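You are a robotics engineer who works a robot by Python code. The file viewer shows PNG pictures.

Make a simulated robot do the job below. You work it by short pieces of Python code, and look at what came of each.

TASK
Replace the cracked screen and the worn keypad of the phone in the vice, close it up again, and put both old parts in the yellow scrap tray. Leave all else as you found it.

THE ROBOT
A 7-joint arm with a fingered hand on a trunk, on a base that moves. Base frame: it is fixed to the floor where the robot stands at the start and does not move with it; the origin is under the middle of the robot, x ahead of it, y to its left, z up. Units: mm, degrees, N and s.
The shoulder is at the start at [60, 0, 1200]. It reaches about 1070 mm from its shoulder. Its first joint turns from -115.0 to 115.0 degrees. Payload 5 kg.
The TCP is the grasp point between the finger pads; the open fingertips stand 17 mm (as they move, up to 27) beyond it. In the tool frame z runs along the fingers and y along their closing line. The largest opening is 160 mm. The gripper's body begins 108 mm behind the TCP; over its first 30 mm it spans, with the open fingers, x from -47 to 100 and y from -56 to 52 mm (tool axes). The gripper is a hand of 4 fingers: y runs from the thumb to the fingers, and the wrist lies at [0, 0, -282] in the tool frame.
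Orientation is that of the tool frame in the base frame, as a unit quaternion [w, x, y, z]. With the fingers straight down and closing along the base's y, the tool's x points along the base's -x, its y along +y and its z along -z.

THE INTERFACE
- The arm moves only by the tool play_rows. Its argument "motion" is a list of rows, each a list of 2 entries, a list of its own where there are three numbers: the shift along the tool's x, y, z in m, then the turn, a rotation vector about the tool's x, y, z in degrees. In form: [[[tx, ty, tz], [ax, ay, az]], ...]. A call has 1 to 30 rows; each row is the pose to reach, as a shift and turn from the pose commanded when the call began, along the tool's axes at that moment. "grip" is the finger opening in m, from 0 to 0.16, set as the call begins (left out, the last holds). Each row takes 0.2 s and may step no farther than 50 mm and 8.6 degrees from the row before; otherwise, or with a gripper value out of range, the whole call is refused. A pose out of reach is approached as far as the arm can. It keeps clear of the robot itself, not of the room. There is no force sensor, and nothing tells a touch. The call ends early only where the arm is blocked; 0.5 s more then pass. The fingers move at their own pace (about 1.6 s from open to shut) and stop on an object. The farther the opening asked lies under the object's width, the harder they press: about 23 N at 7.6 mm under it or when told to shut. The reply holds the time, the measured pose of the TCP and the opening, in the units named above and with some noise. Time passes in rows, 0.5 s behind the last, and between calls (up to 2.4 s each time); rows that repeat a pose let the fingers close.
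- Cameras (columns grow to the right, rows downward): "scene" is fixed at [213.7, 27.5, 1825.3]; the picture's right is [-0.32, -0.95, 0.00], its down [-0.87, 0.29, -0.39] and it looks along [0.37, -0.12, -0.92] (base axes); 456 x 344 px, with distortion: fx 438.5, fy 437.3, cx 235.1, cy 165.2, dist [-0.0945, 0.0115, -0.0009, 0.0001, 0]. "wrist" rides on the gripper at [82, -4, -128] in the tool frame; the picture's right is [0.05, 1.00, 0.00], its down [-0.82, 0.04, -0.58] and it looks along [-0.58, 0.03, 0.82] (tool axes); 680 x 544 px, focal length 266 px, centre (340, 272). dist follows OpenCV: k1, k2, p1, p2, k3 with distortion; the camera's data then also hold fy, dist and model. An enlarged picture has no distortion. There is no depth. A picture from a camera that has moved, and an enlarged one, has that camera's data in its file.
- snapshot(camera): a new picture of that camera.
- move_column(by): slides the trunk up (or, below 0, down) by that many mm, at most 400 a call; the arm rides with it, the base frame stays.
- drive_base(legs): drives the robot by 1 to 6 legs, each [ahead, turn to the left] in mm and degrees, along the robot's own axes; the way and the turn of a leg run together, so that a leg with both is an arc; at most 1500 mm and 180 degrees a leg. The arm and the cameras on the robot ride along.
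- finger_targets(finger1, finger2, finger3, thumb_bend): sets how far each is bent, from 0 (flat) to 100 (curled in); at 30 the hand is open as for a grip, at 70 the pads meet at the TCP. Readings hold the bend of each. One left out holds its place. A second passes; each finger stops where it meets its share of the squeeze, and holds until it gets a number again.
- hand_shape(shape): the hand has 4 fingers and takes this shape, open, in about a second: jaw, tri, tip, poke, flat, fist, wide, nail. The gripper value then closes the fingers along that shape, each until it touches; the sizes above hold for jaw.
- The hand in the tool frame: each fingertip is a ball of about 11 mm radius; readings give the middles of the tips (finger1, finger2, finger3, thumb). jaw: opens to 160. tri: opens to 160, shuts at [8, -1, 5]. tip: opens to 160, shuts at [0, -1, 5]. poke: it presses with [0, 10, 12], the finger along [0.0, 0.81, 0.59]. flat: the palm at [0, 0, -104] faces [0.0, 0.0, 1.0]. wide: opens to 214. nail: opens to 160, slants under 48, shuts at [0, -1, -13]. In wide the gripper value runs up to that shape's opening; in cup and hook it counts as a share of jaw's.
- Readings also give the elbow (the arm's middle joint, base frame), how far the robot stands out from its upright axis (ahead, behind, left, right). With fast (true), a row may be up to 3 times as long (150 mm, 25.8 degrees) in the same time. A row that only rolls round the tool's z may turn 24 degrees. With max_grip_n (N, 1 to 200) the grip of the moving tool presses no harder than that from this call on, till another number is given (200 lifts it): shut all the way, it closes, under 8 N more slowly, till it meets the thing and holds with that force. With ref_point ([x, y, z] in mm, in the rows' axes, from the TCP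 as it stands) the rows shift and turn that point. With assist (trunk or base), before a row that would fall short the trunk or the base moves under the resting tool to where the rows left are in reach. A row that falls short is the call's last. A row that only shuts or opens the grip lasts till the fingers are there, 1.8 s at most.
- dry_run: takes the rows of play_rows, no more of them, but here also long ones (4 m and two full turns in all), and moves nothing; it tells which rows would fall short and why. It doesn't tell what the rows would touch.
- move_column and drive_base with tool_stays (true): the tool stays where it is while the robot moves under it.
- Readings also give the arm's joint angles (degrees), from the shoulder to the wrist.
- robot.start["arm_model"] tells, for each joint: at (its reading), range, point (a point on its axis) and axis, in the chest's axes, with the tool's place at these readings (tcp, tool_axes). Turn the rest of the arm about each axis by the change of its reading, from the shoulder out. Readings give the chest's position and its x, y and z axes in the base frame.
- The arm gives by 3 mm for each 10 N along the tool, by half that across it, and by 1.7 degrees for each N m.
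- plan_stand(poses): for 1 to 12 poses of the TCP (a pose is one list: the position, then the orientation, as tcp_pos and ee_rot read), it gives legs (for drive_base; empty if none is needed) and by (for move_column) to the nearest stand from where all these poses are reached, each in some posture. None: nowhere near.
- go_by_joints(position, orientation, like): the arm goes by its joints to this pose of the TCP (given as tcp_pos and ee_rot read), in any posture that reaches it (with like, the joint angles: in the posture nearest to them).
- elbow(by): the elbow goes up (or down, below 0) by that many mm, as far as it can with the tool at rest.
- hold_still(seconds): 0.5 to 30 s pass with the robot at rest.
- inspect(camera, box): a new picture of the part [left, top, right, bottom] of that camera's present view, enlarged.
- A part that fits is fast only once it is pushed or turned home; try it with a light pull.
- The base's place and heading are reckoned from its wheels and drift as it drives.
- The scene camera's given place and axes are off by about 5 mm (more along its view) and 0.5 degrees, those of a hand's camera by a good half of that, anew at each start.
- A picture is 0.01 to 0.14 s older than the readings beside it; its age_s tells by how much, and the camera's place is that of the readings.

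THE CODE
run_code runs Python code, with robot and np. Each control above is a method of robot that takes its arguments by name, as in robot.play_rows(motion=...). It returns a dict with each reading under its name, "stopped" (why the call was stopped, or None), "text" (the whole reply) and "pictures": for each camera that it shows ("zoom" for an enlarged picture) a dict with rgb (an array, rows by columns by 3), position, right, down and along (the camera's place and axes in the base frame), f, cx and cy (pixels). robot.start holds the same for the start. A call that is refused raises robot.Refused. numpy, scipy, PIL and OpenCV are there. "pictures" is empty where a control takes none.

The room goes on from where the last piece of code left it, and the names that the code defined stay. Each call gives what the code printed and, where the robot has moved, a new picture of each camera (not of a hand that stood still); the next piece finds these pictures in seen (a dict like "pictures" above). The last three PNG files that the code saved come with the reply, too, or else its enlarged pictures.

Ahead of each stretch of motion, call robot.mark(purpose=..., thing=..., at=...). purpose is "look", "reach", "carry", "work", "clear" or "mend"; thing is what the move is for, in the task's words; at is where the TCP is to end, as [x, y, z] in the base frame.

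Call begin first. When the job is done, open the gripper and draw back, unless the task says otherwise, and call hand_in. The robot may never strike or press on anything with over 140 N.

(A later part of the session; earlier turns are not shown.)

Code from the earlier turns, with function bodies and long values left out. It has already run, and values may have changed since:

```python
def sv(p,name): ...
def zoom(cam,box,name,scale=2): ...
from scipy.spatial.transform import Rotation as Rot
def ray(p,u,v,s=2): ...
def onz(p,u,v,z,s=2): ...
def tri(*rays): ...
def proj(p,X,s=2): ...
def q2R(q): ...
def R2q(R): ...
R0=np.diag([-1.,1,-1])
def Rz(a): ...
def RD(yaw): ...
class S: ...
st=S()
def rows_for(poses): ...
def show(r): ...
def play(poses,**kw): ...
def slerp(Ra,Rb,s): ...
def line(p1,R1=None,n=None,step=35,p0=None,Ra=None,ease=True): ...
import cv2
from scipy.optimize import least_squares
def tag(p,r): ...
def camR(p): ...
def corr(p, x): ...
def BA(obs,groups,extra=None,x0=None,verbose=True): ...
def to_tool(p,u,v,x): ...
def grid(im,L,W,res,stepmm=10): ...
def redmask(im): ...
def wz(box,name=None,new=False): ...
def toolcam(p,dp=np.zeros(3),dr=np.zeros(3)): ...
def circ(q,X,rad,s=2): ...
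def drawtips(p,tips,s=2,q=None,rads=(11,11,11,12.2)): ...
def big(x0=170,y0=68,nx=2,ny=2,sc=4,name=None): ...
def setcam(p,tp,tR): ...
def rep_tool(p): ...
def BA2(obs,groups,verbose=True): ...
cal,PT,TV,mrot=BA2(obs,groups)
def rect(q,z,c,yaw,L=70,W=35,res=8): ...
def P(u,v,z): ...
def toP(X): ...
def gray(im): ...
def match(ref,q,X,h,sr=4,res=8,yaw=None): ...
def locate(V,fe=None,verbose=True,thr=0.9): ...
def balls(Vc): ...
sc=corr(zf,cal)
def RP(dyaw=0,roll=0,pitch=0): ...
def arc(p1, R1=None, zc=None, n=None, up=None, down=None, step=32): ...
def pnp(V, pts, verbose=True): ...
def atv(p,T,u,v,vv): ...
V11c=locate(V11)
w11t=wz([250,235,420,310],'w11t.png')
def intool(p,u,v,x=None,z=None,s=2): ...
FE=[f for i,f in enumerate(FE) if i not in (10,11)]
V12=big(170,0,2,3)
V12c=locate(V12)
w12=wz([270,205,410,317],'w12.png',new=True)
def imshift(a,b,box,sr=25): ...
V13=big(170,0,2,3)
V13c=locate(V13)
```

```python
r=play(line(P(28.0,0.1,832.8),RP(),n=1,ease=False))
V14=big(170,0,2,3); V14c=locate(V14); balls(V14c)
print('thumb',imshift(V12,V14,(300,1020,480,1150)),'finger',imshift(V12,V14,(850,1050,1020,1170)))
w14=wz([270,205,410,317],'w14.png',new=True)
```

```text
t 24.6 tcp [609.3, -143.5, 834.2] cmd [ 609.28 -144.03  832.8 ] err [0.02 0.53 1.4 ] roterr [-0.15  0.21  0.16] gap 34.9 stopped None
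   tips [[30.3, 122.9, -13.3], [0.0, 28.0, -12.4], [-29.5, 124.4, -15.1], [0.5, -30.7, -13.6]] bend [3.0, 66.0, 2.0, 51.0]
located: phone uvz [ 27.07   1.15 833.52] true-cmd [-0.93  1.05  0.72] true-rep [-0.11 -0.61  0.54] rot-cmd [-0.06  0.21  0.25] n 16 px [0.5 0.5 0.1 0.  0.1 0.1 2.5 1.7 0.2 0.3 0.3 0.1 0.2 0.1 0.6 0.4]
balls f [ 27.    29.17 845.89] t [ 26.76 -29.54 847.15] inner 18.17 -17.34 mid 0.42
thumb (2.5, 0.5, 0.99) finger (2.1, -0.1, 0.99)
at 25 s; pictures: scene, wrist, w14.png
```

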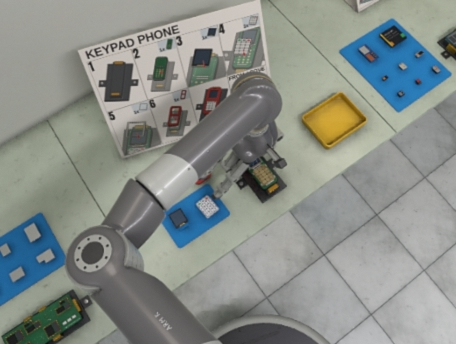

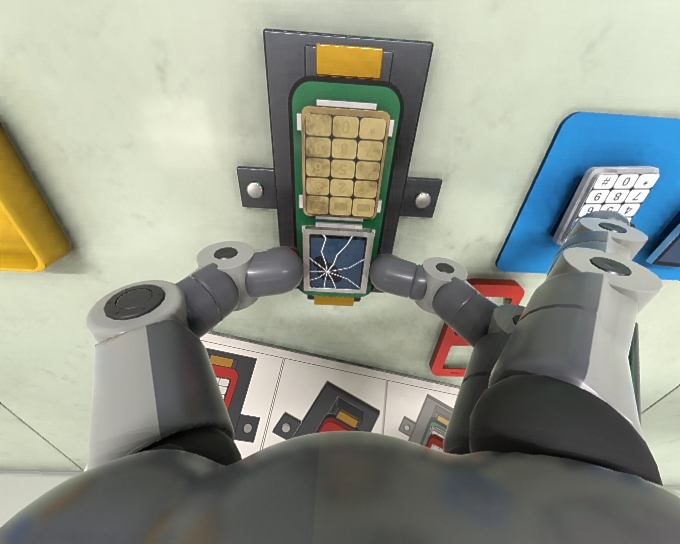

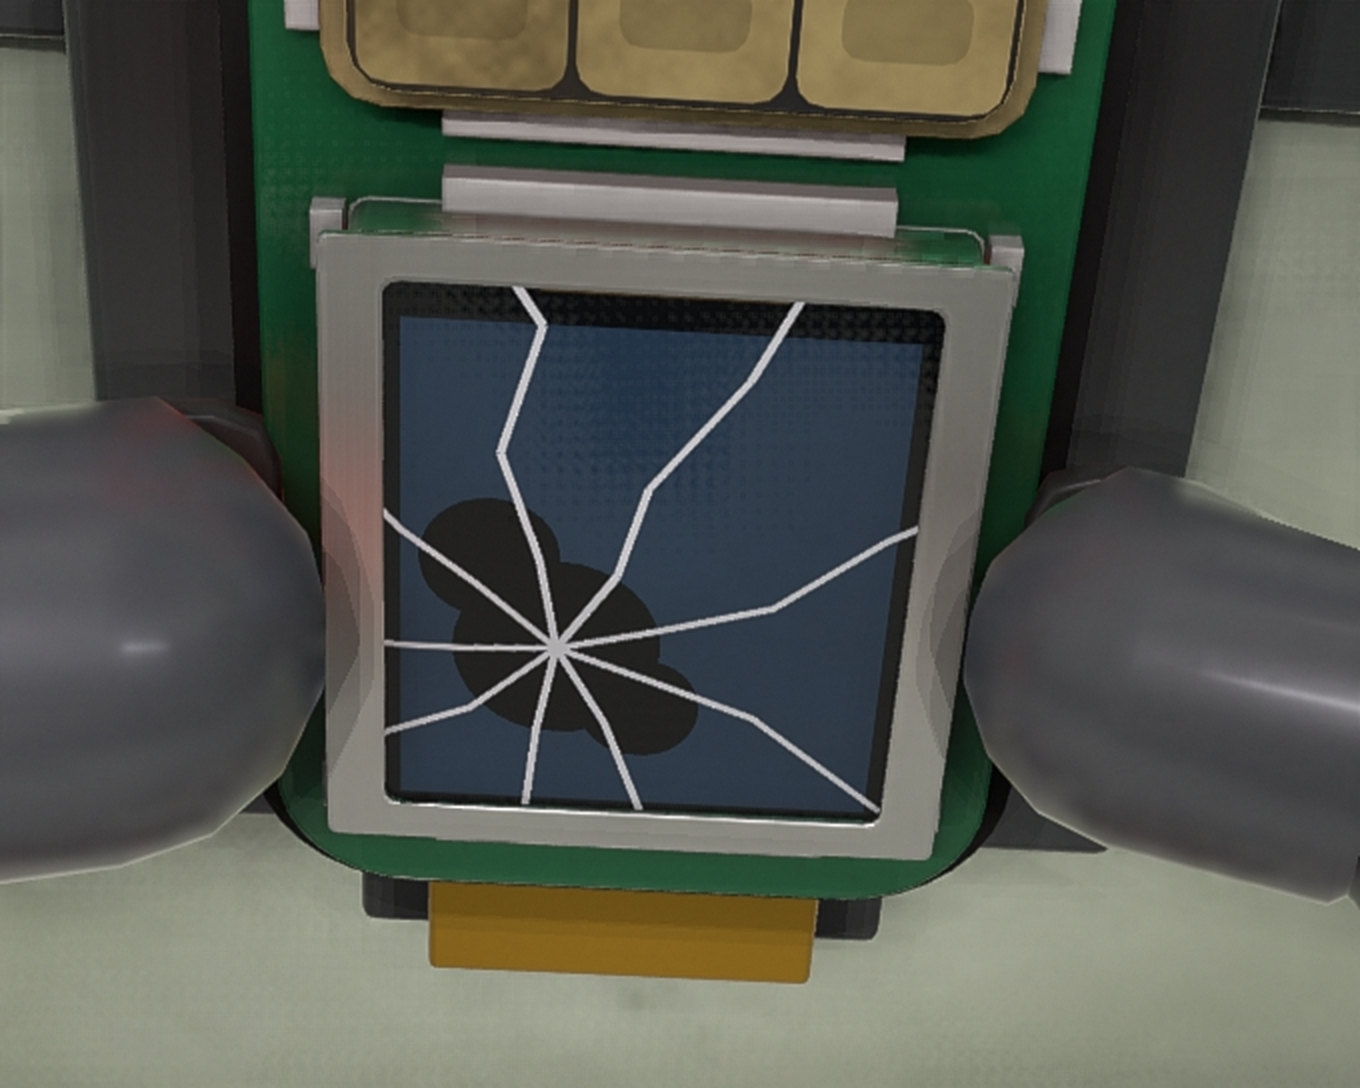

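```python
robot.mark(purpose='work',thing='screen frame',at=[float(x) for x in P(28,0.1,843)])
r=play([(st.p,st.R)],grip=0.018,max_grip_n=7)
V15=big(170,0,2,3); V15c=locate(V15); balls(V15c)
w15=wz([270,205,410,317],'w15.png',new=True)
```

```text
t 25.9 tcp [609.3, -143.6, 834.5] cmd [ 609.28 -144.03  832.8 ] err [0.02 0.43 1.7 ] roterr [-0.15  0.21  0.16] gap 30.5 stopped None
   tips [[30.2, 108.8, -3.6], [-0.4, 25.3, -12.9], [-30.4, 112.9, -4.7], [0.2, -28.2, -13.8]] bend [15.0, 68.0, 10.0, 52.0]
located: phone uvz [ 26.81   1.33 833.78] true-cmd [-1.19  1.23  0.98] true-rep [-0.31 -0.36  0.51] rot-cmd [-0.04  0.21  0.25] n 16 px [0.5 0.5 0.1 0.  0.1 0.2 2.4 1.7 0.2 0.2 0.2 0.2 0.2 0.1 0.7 0.4]
balls f [ 27.15  26.64 846.66] t [ 26.79 -26.86 847.6 ] inner 15.64 -14.66 mid 0.49
at 26 s; pictures: scene, wrist, w15.png
```

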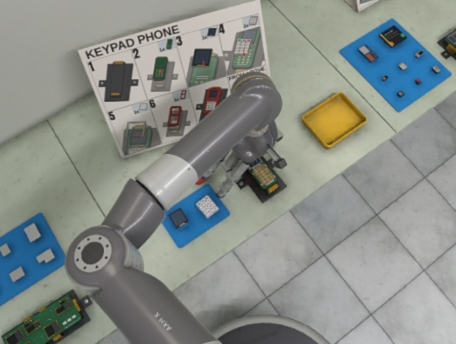

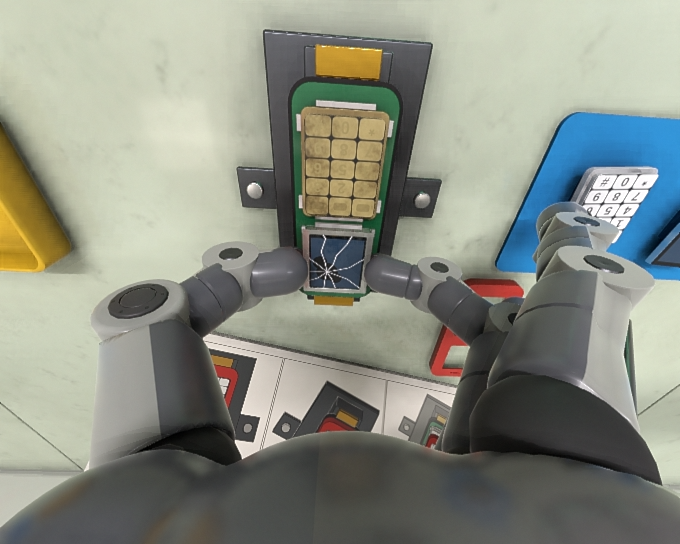

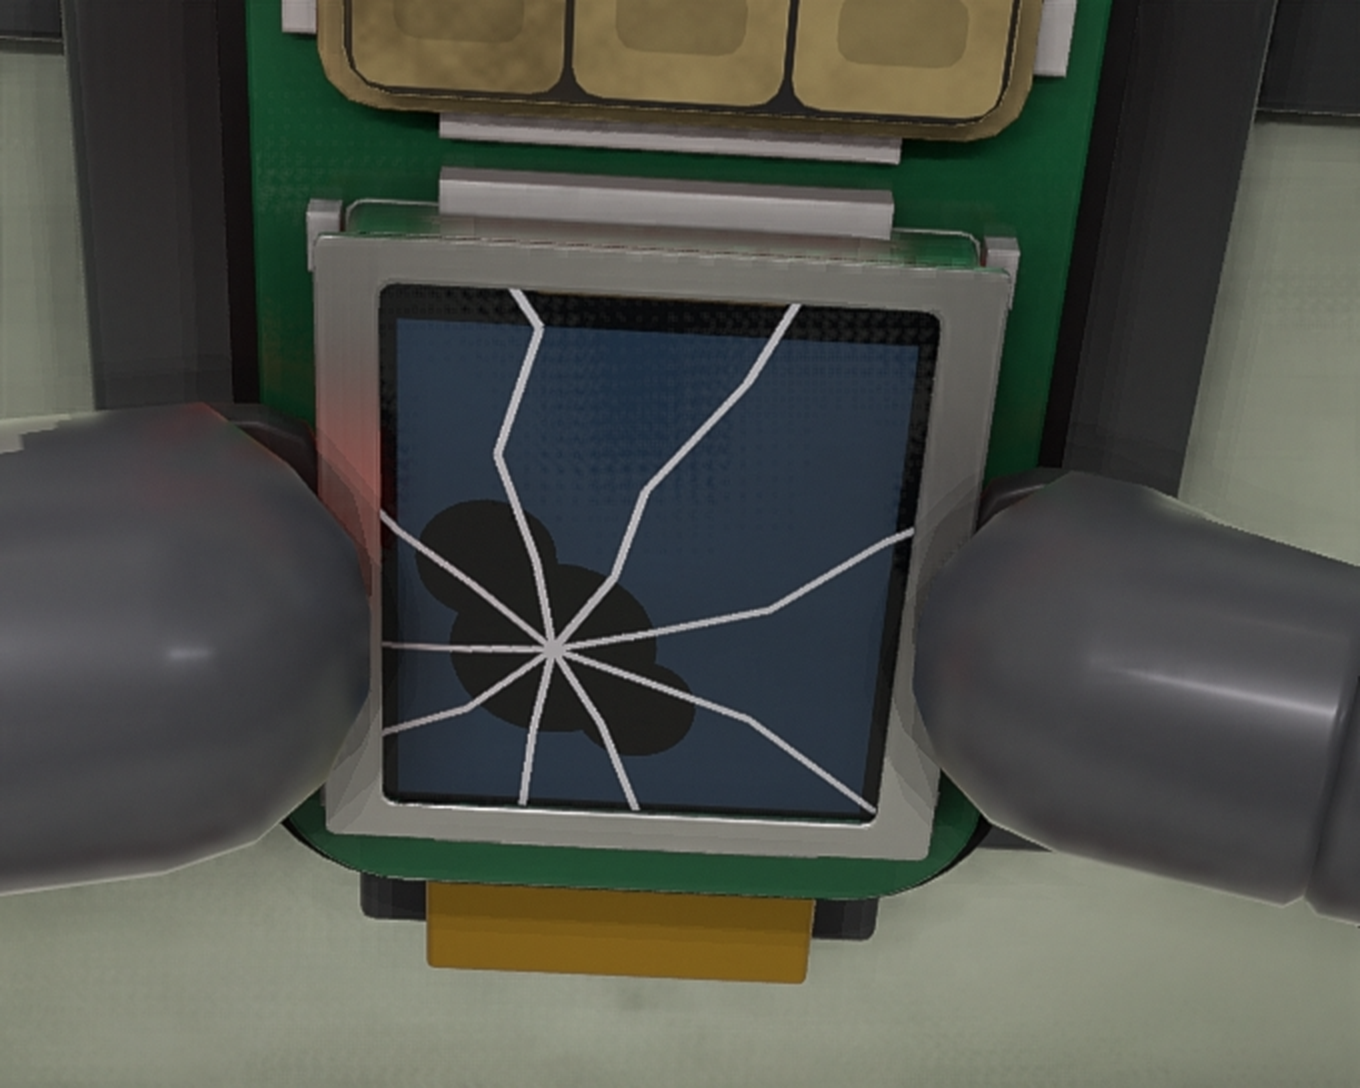

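```python
r=play([(P(28.1,-0.1,z),RP()) for z in (834.5,836.5,838.5,841,844,847)])
V16=big(170,0,2,3); V16c=locate(V16); balls(V16c)
w16=wz([270,205,410,317],'w16.png',new=True)
```

```text
t 27.6 tcp [608.5, -144.0, 848.2] cmd [ 609.44 -144.2   847.  ] err [-0.94  0.2   1.2 ] roterr [-0.15  0.21  0.16] gap 26.9 stopped None
   tips [[30.3, 94.3, 5.0], [-0.1, 23.9, -10.4], [-29.4, 101.6, 1.2], [-0.5, -26.8, -13.8]] bend [27.0, 68.0, 21.0, 53.0]
located: phone uvz [ 26.52   0.84 848.01] true-cmd [-1.58  0.94  1.01] true-rep [-1.51 -0.66 -0.45] rot-cmd [-0.07  0.19  0.26] n 16 px [0.3 0.2 0.4 0.2 0.2 0.1 2.5 1.7 0.  0.1 0.1 0.1 0.1 0.  0.3 0.1]
balls f [ 26.55  24.75 858.39] t [ 27.19 -25.94 861.84] inner 13.75 -13.74 mid 0.01
at 28 s; pictures: scene, wrist, w16.png
```

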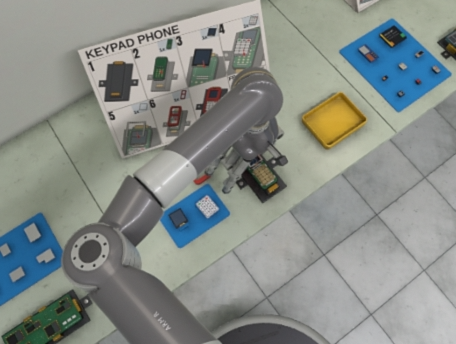

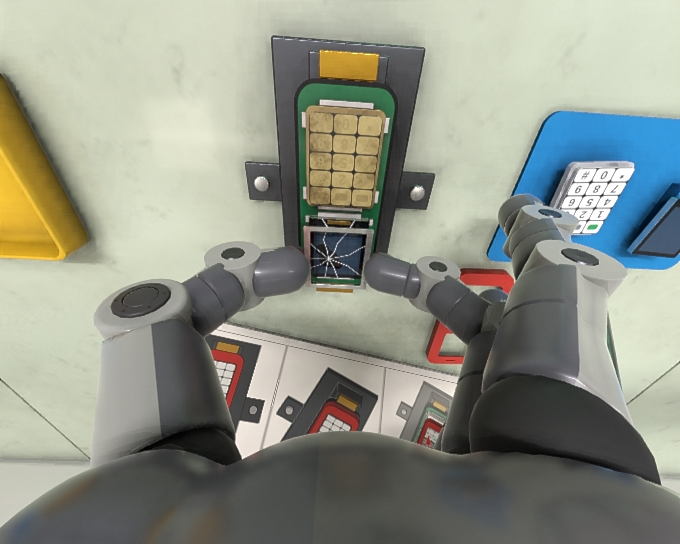

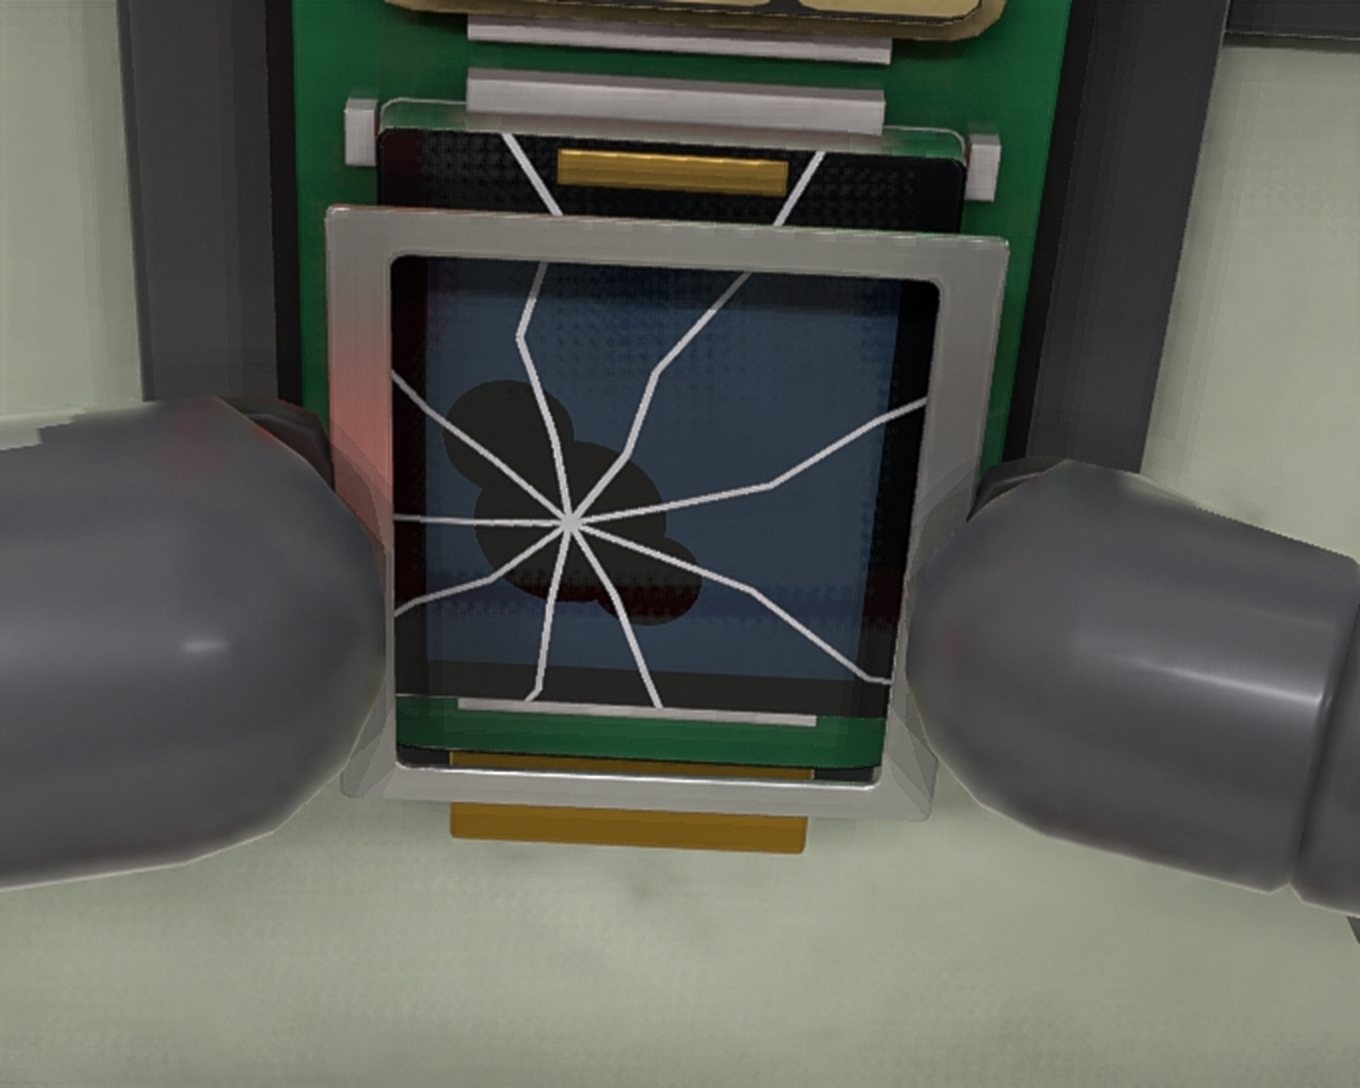

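```python
robot.mark(purpose='carry',thing='screen frame',at=[float(x) for x in P(98,-50,803)])
r=robot.finger_targets(finger1=0,finger3=0); st.last=r; show(r)
for z in (950,1000,1020,1050):
    a,b=onz(sc,165,107,z),onz(sc,520,9,z); print(z,np.linalg.norm(a-b),toP(a),toP(b))
print(np.linalg.norm(onz(sc,254,319,800)-onz(sc,548,228,800)))
V17=big(170,0,2,3); V17c=locate(V17)
w17=wz([270,205,410,317],'w17.png',new=True)
# pose of the frame in the hand from its window corners
q15=setcam(w15,V15c['tp'],V15c['tR'])
c15=[(314,234),(1013,275),(930,860),(326,833)]
FRM=np.array([toP(onz(q15,*uv,838.3)) for uv in c15]); print(FRM)
```

```text
t 28.5 tcp [608.6, -143.9, 848.1] cmd [ 609.44 -144.2   847.  ] err [-0.84  0.3   1.1 ] roterr [-0.15  0.21  0.16] gap 122.4 stopped None
   tips [[29.2, 107.5, -2.1], [-0.1, 23.9, -10.4], [-30.0, 113.3, -5.7], [-0.5, -26.8, -13.8]] bend [18.0, 68.0, 11.0, 53.0]
950 485.0120161728601 [479.44 207.73 950.  ] [ 346.32 -258.66  950.  ]
1000 457.37084490226636 [ 434.94  211.88 1000.  ] [ 309.4  -227.93 1000.  ]
1020 446.31437639402884 [ 417.13  213.54 1020.  ] [ 294.64 -215.63 1020.  ]
1050 429.7296736316726 [ 390.43  216.03 1050.  ] [ 272.48 -197.19 1050.  ]
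421.48806898096086
located: phone uvz [ 26.5    0.86 847.96] true-cmd [-1.6   0.96  0.96] true-rep [-1.58 -0.65 -0.37] rot-cmd [-0.05  0.19  0.25] n 16 px [0.3 0.4 0.3 0.2 0.2 0.1 2.4 1.7 0.1 0.2 0.  0.  0.2 0.  0.3 0.1]
[[  7.06 -18.4  838.3 ]
 [  7.23  18.6  838.3 ]
 [ 47.48  18.84 838.3 ]
 [ 47.56 -18.51 838.3 ]]
at 29 s; pictures: scene, wrist, w17.png
```

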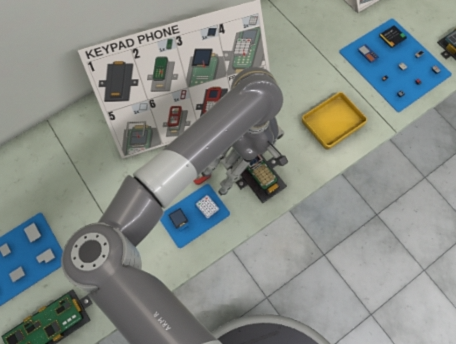

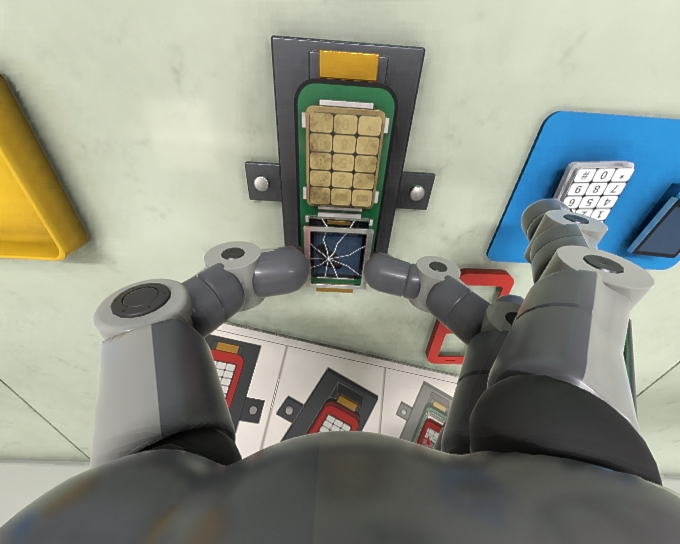

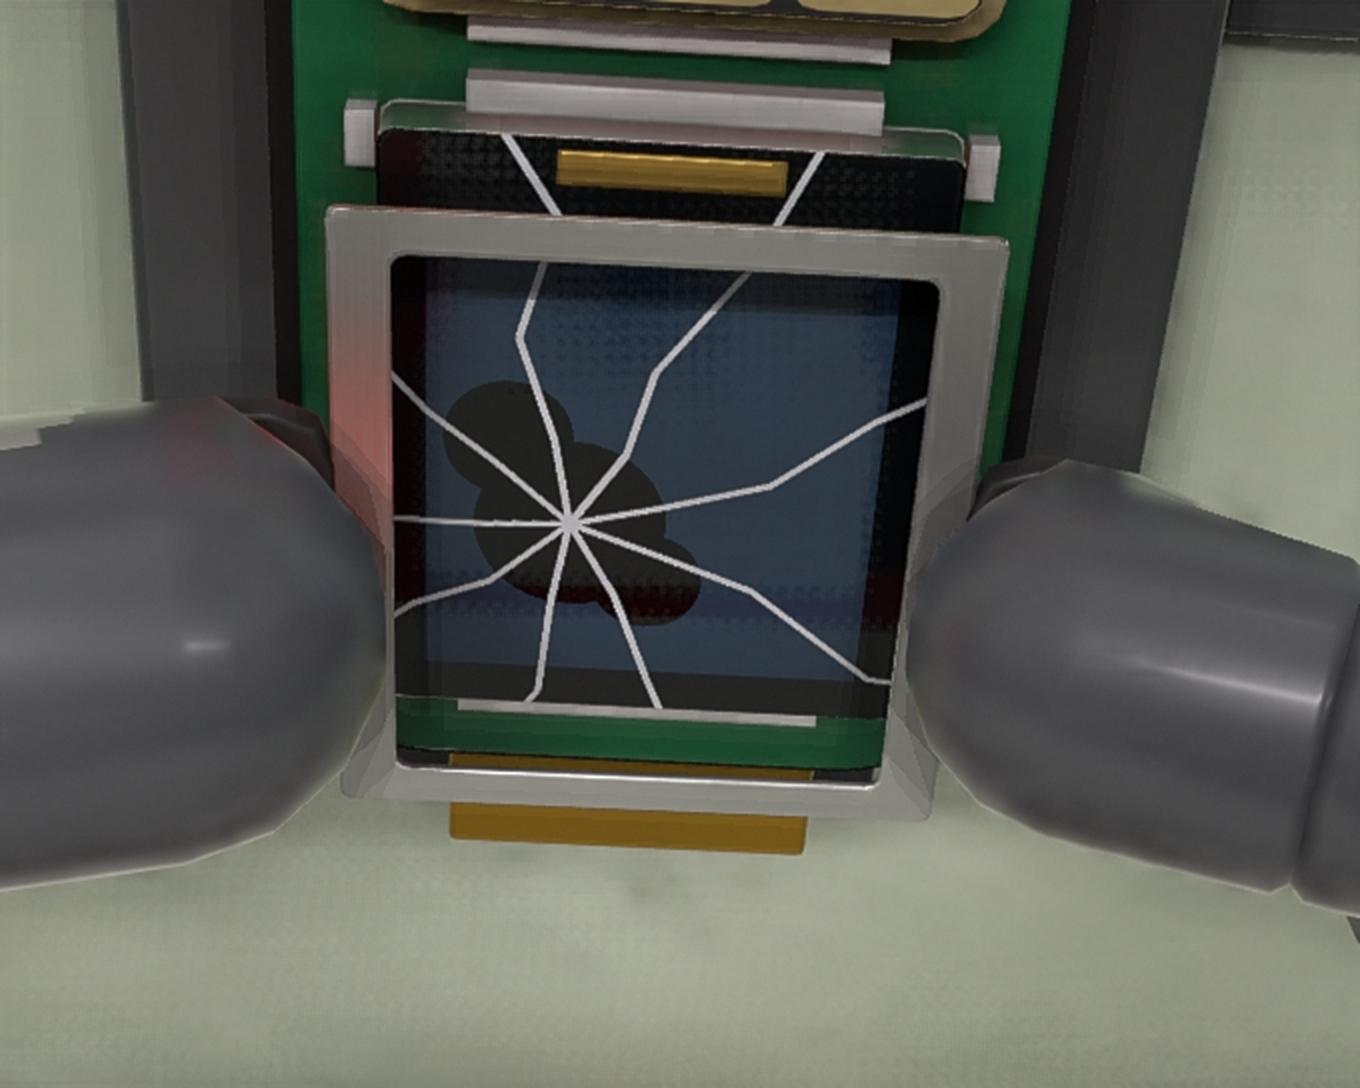

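```python
def fitpart(p,model,uvs,s=2,prior_tilt=None,x0=None):
    # model pts in part frame (u,v,w up); returns centre in tool frame and rotation part->tool
    q=setcam(p,np.zeros(3),np.eye(3)); model=np.array(model,float); uvs=np.array(uvs,float)
    def res(x):
        Rm=R0.T@Rot.from_euler('xyz',x[3:],degrees=True).as_matrix()
        e=(proj(q,model@Rm.T+x[:3],s)-uvs).ravel()/1.5
        return np.r_[e,x[3:5]/(prior_tilt or 30)]
    s_=least_squares(res,np.zeros(6) if x0 is None else x0); sd=np.sqrt(np.diag(np.linalg.inv(s_.jac.T@s_.jac)))
    print('part centre(tool)',s_.x[:3],'roll,pitch,yaw',s_.x[3:],'sd',sd,'res',np.abs(s_.fun[:-2]).max()*1.5)
    return s_.x[:3],R0.T@Rot.from_euler('xyz',s_.x[3:],degrees=True).as_matrix()
FMOD=[(-20.2,-18.6,0),(-20.2,18.6,0),(20.2,18.6,0),(20.2,-18.6,0)]
fitpart(w15,FMOD,c15)
fitpart(w17,FMOD,[(326,206),(1009,240),(929,820),(341,796)])
poses=arc(P(98,-50,808),RP(0,3.0),up=12,down=60)
print([tuple(int(x) for x in toP(p)) for p,R in poses])
print(robot.dry_run(motion=rows_for(poses))['text'])
```

```text
part centre(tool) [-0.68 -1.21 -4.22] roll,pitch,yaw [ 0.27 -0.45 -0.19] sd [0.17 0.04 0.27 0.31 0.28 0.12] res 2.01718772759466
part centre(tool) [-0.9  -0.91 -0.05] roll,pitch,yaw [-0.01 -0.6   0.09] sd [0.17 0.05 0.28 0.33 0.3  0.12] res 0.3098867634869862
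[(33, -3, 852), (50, -15, 855), (72, -31, 851), (90, -44, 836), (97, -49, 816), (97, -49, 807)]
every row is in reach
fingertips at the last pose, as now bent (base frame): [[631.0, -78.0, 816.0], [684.0, -150.0, 821.0], [687.0, -56.0, 819.0], [699.0, -199.0, 820.0]]
at 29 s; pictures: scene, wrist
```

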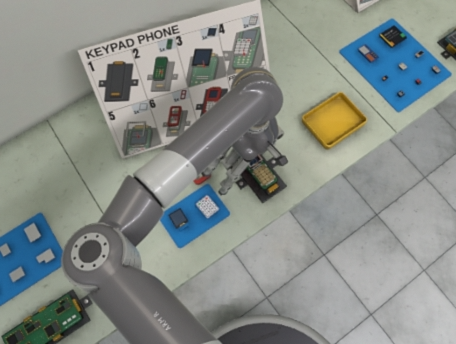

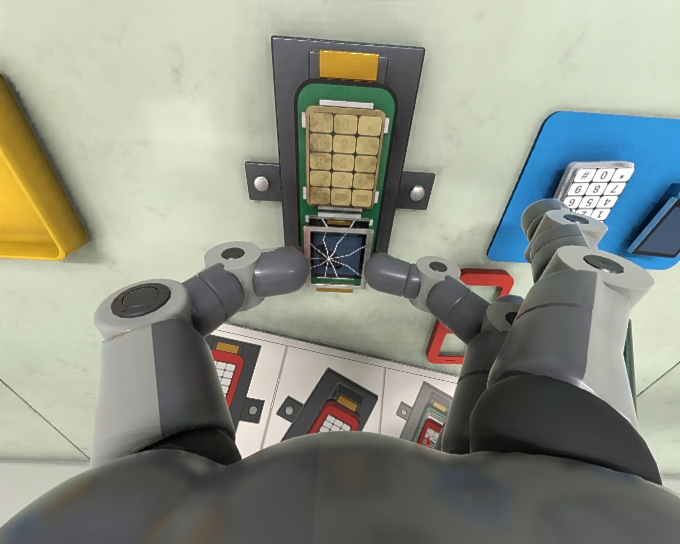

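```python
robot.mark(purpose='carry',thing='screen frame',at=[float(x) for x in P(98,-50,805)])
poses=arc(P(98,-50,805.0),RP(0,3.0),up=14,down=65,n=9)
r=play(poses)
V18=big(170,0,2,3,name='V18.png'); 
w18=wz([270,205,410,317],'w18.png',new=True)
print(toP(rep_tool(V18)[0]), imshift(w17,w18,(150,80,520,430)))
```

```text
t 30.6 tcp [690.1, -173.2, 804.3] cmd [ 690.75 -171.84  805.  ] err [-0.65 -1.36 -0.7 ] roterr [-0.12  0.12 -0.18] gap 124.0 stopped None
   tips [[29.3, 107.7, -2.4], [-0.1, 23.9, -10.4], [-30.0, 111.8, -4.2], [-0.5, -26.8, -13.8]] bend [16.0, 68.0, 11.0, 53.0]
[ 97.42 -49.97 804.96] (-0.2, -0.3, 0.25)
at 31 s; pictures: scene, wrist, V18.png, w18.png
```

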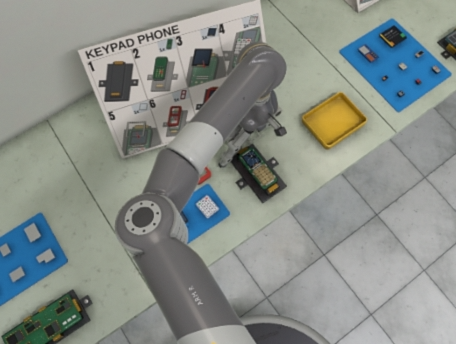

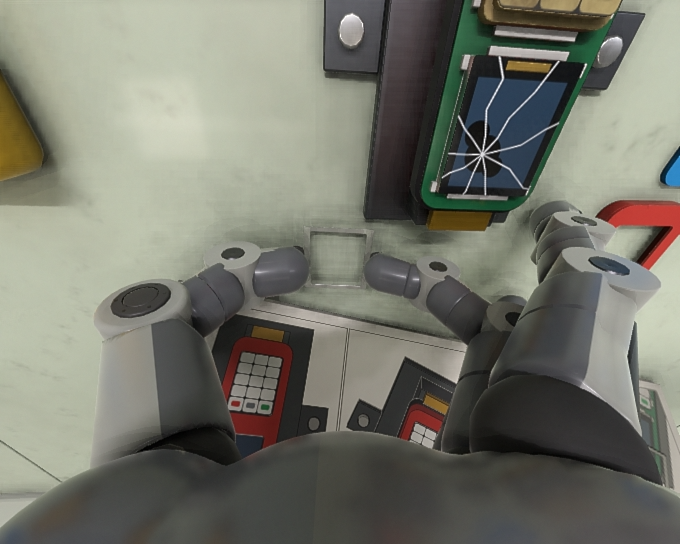

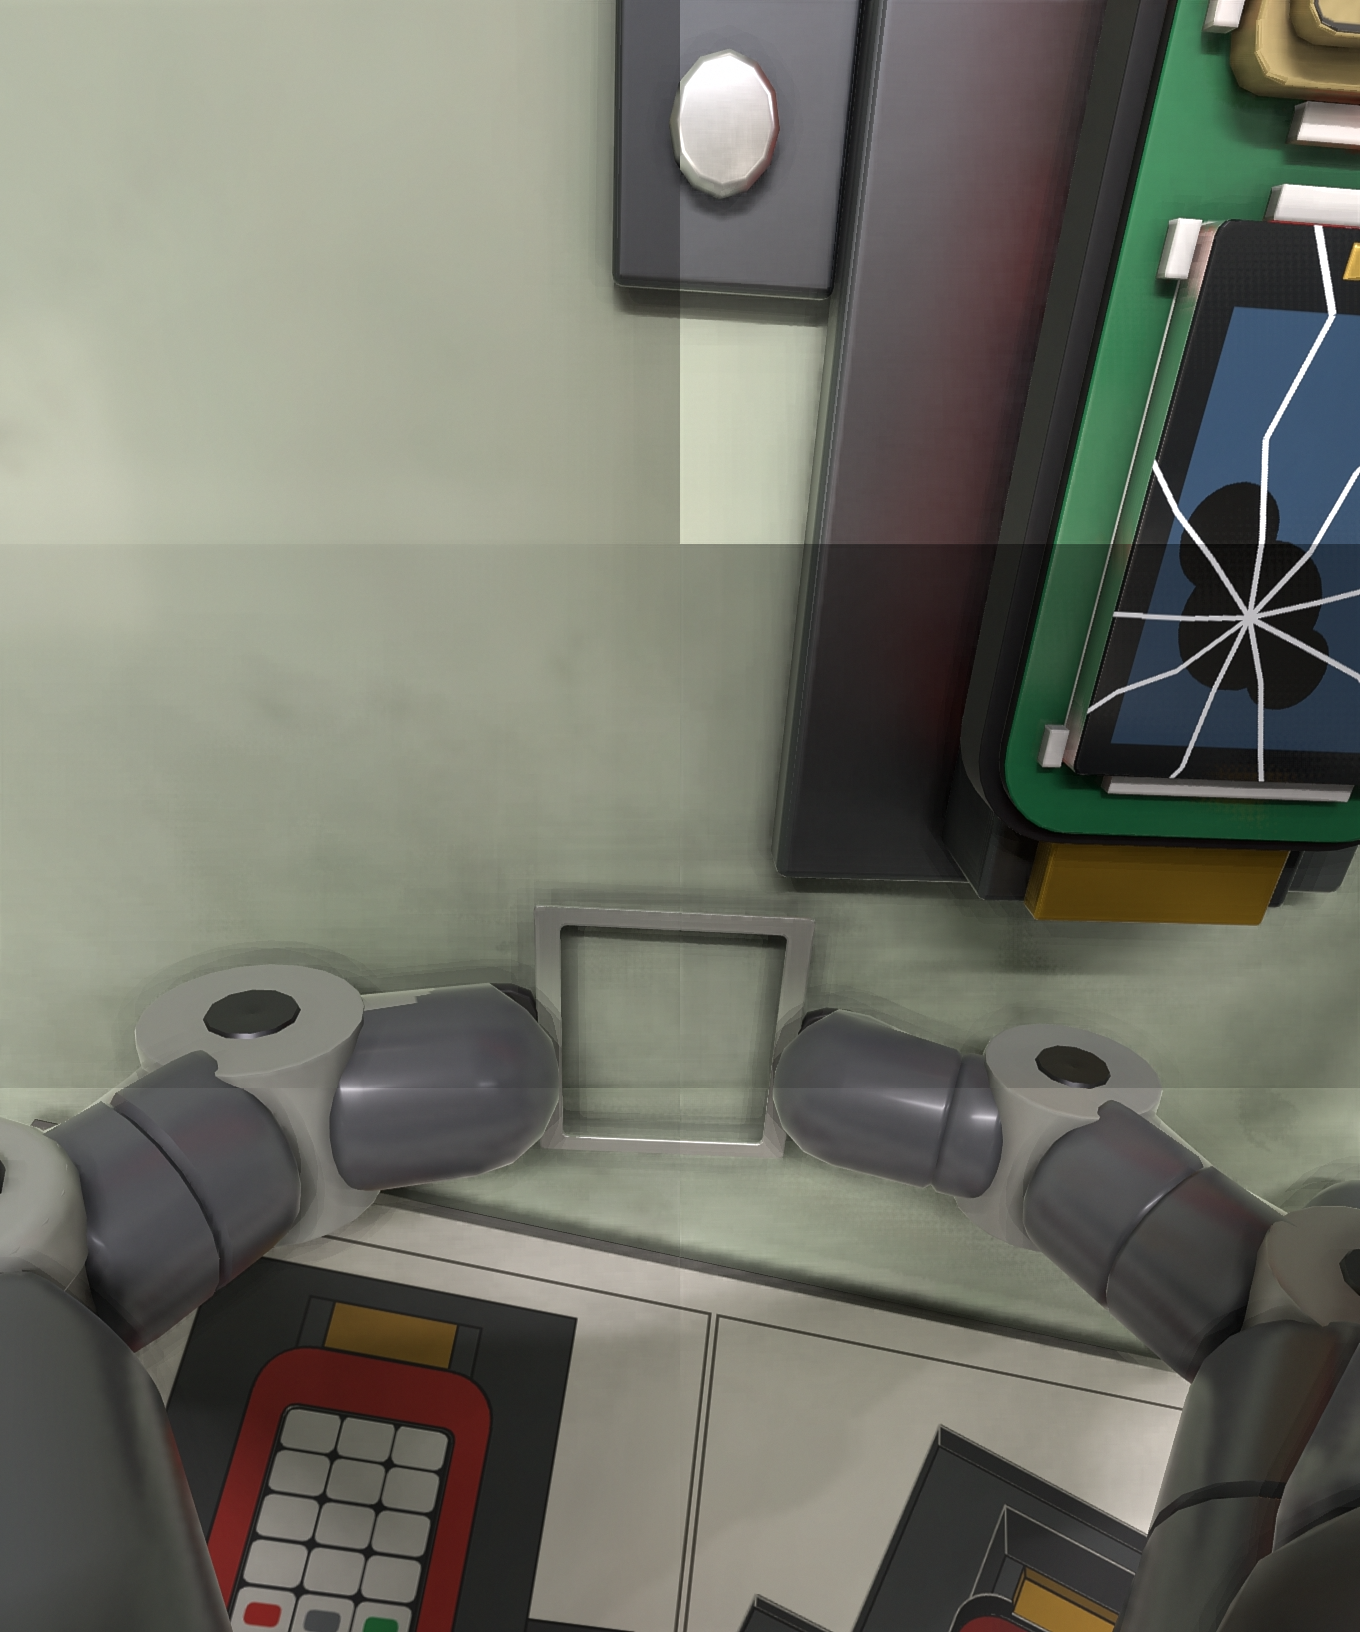

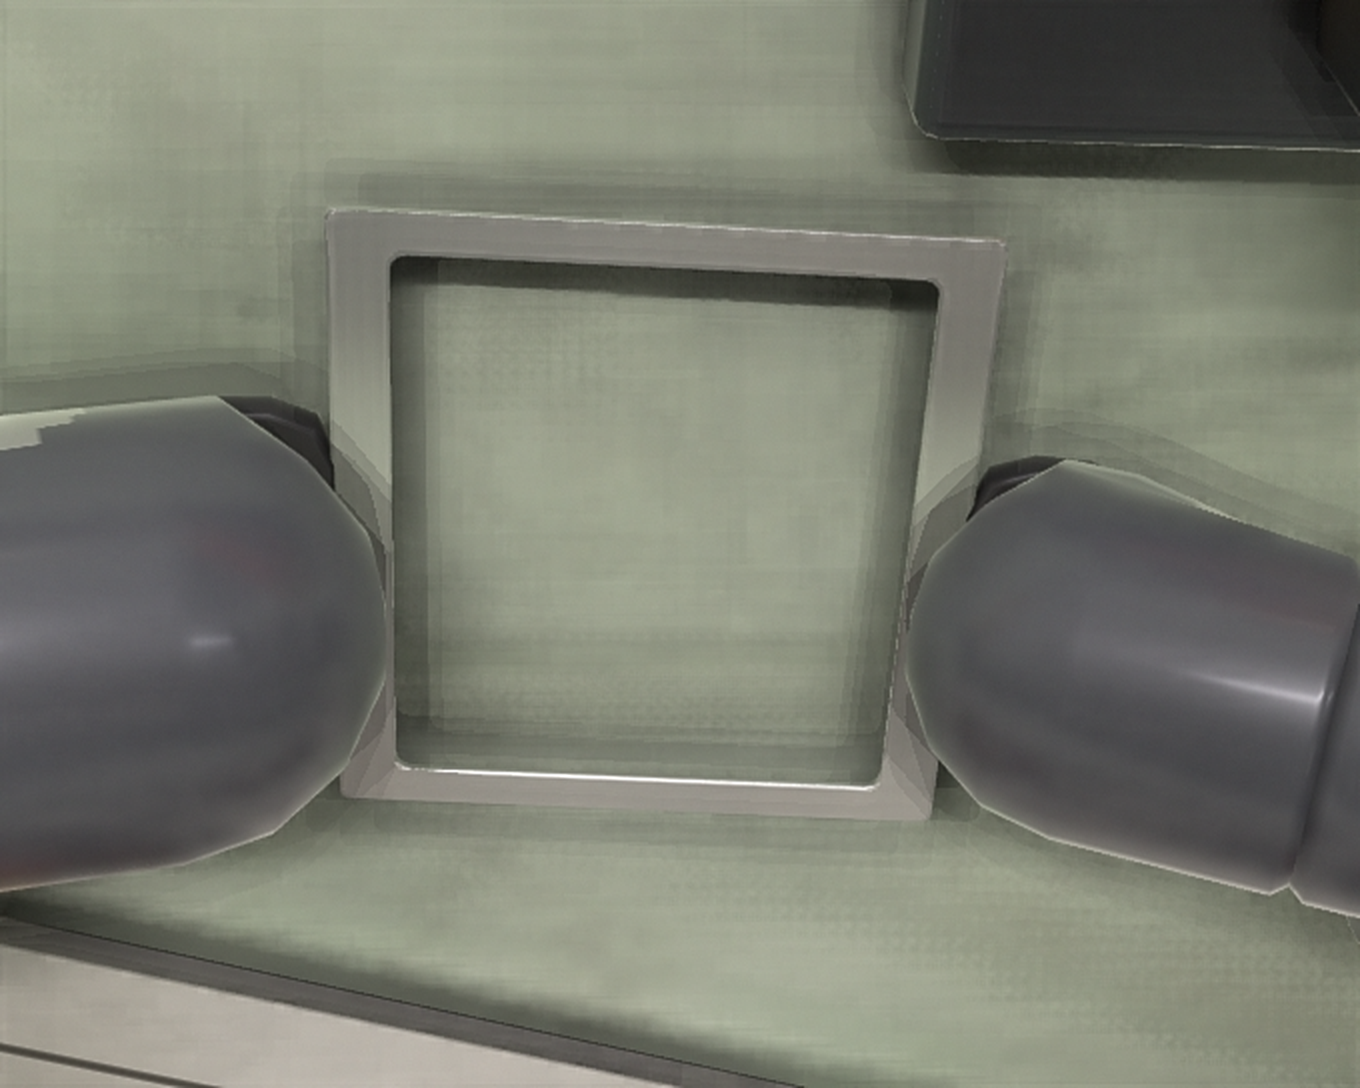

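```python
V18c=locate(V18,thr=0.8)
T18=pnp(V18,[(V18,2*726,2*123,PT['sR']),(V18,2*1250,2*617,PT['crack']),(V18,2*787,2*878,PT['pb'])])
q16=setcam(w16,V16c['tp'],V16c['tR'])
print('screen near corners',toP(onz(q16,378,128,837.7)),toP(onz(q16,966,157,837.7)),'far edge',toP(onz(q16,420,694,837.7)),toP(onz(q16,860,716,837.7)))
print('bottom edge',toP(onz(q16,400,99,834.0)),toP(onz(q16,945,129,834.0)))
print('tab',toP(onz(q16,672,172,837.7)))
w18s=wz([420,35,610,210],'w18s.png')
```

```text
located: phone uvz [ 96.99 -48.39 801.16] true-cmd [-1.01  1.61 -3.84] true-rep [-0.42  1.58 -3.8 ] rot-cmd [-0.04  0.01  0.59] n 3 px [0.2 0.3 5.5]
pnp [ 97.38 -49.81 804.39] true-cmd [-0.62  0.19 -0.61] rot [-0.28  0.39 -0.1 ] res [-1.77  1.38  3.03  2.18 -2.   -5.17]
screen near corners [  7.16 -16.95 837.7 ] [  6.91  16.95 837.7 ] far edge [ 47.2  -14.44 837.7 ] [ 47.25  14.85 837.7 ]
bottom edge [  6.91 -16.02 834.  ] [  6.85  16.03 834.  ]
tab [  8.87   0.05 837.7 ]
at 31 s; pictures: w18s.png
```

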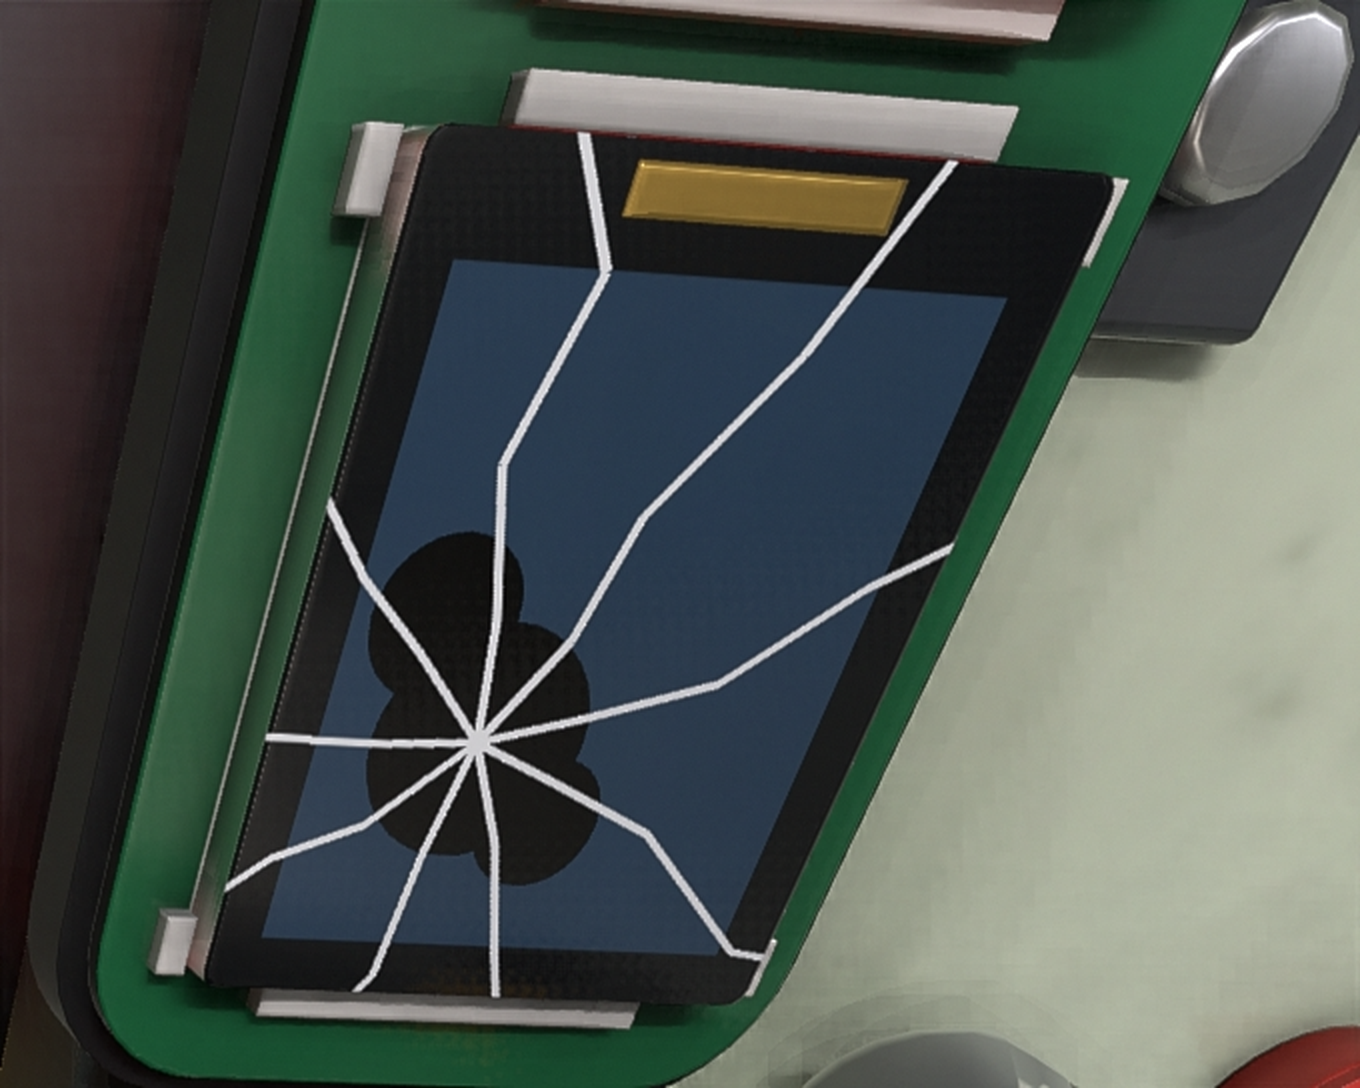

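```python
robot.mark(purpose='clear',thing='screen frame',at=[float(x) for x in P(98,-50,815)])
Rr=st.R.copy()
r=play([(P(98,-50,z),Rr) for z in (805,805,806.5,811)],grip=0.035)
w19=wz([270,205,410,317],'w19.png',new=True)
```

```text
t 32.4 tcp [691.1, -172.1, 811.1] cmd [ 690.75 -171.84  811.  ] err [ 0.35 -0.26  0.1 ] roterr [-0.22 -0.01  0.05] gap 34.5 stopped None
   tips [[29.7, 123.6, -15.1], [-0.2, 28.4, -11.3], [-29.1, 122.6, -13.9], [0.5, -30.2, -13.3]] bend [2.0, 66.0, 2.0, 51.0]
at 32 s; pictures: scene, wrist, w19.png
```

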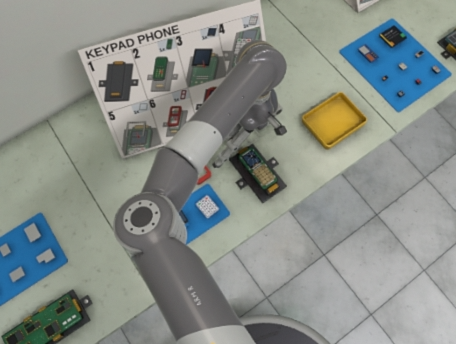

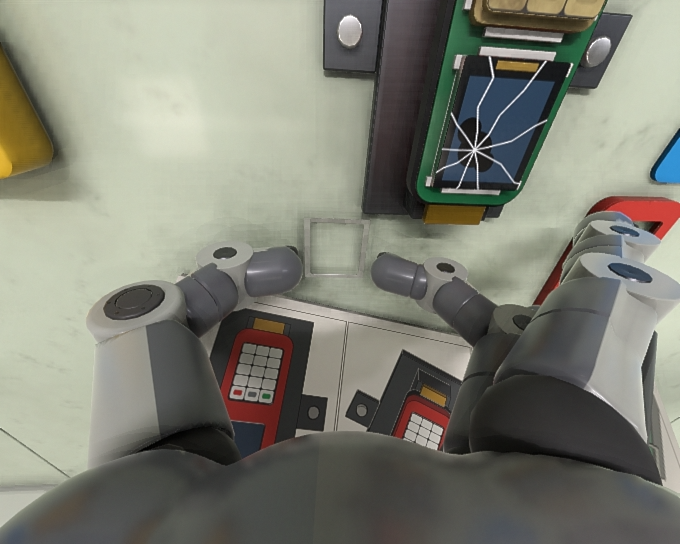

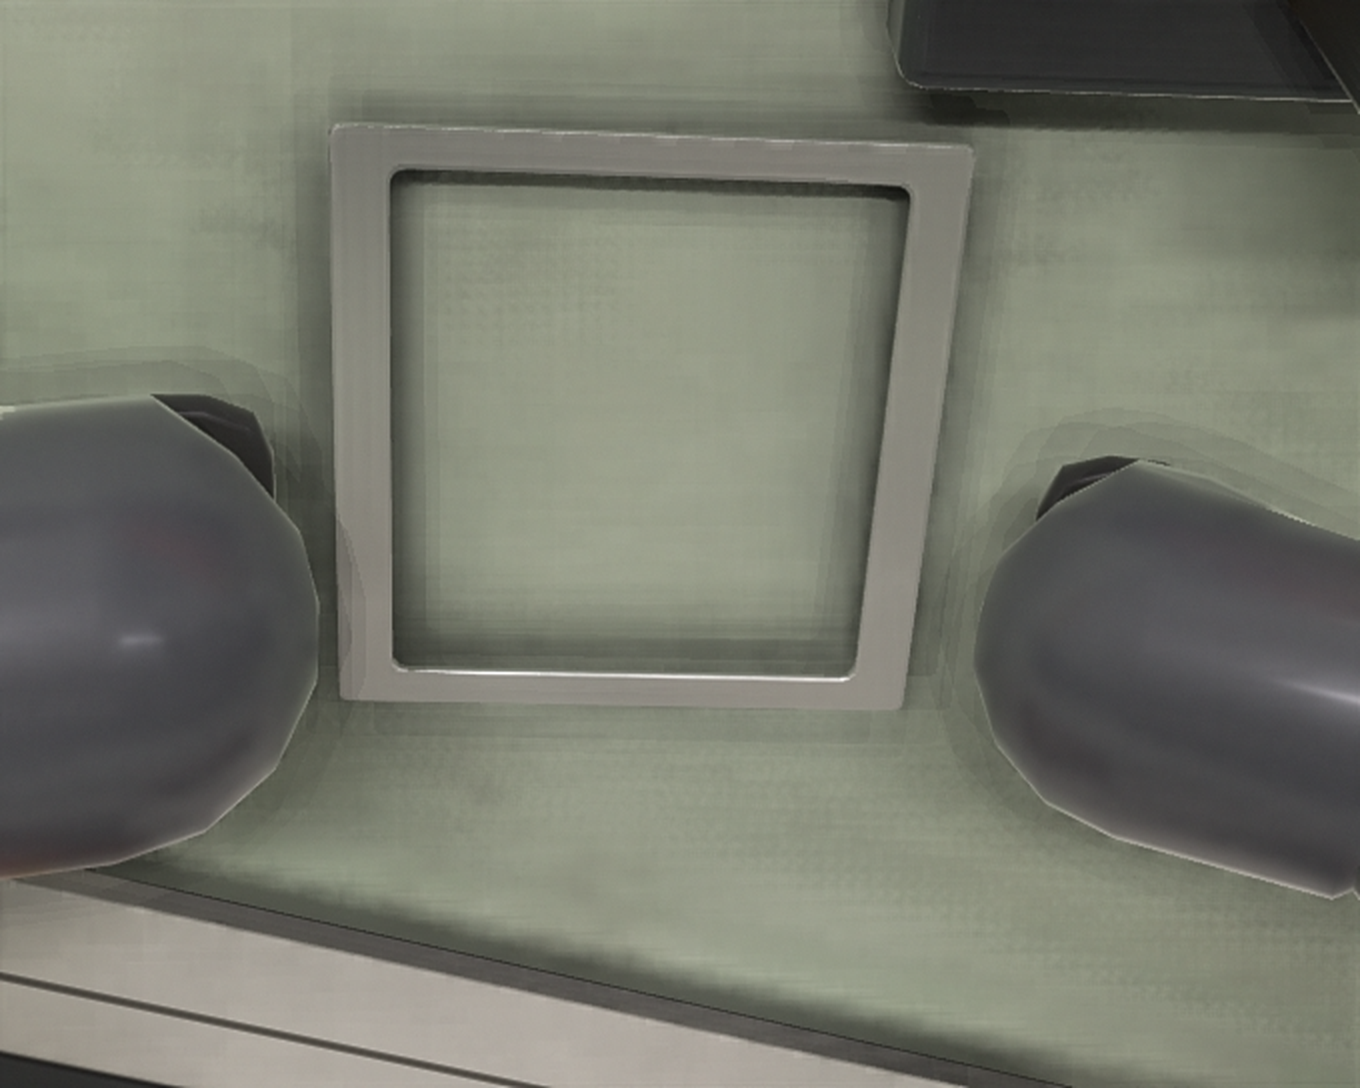

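```python
fitpart(w19,FMOD,[(331,124),(974,147),(902,710),(340,698)])
robot.mark(purpose='reach',thing='cracked screen',at=[float(x) for x in P(28,-0.2,833.3)])
poses=arc(P(28.0,-0.2,839),RP(),up=62,down=32,n=9)
print([tuple(int(x) for x in toP(p)) for p,R in poses])
r=play(poses)
V20=big(170,0,2,3); V20c=locate(V20); balls(V20c)
w20=wz([270,205,410,317],'w20.png',new=True)
```

```text
part centre(tool) [-0.51 -1.83 10.45] roll,pitch,yaw [-2.5  -0.71 -0.15] sd [0.18 0.05 0.33 0.37 0.34 0.13] res 1.3980230284097956
[(97, -49, 815), (96, -48, 826), (90, -44, 841), (78, -35, 854), (61, -24, 860), (45, -12, 859), (33, -4, 852), (28, 0, 843), (28, 0, 838)]
t 34.4 tcp [609.3, -144.2, 839.9] cmd [ 609.37 -144.32  839.  ] err [-0.07  0.12  0.9 ] roterr [ 0.13 -0.1  -0.07] gap 34.5 stopped None
   tips [[29.7, 125.3, -15.5], [-0.2, 28.4, -11.3], [-29.1, 122.6, -13.9], [0.5, -30.2, -13.3]] bend [2.0, 66.0, 2.0, 51.0]
located: phone uvz [ 27.6    0.73 839.85] true-cmd [-0.4   0.93  0.85] true-rep [-0.33  0.64  1.38] rot-cmd [ 0.14 -0.2   0.01] n 16 px [0.4 0.2 0.2 0.1 0.1 0.2 2.5 1.7 0.3 0.3 0.1 0.1 0.2 0.1 0.5 0.3]
balls f [ 27.76  29.1  851.22] t [ 27.06 -29.5  853.07] inner 18.1 -17.3 mid 0.4
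at 34 s; pictures: scene, wrist, w20.png
```

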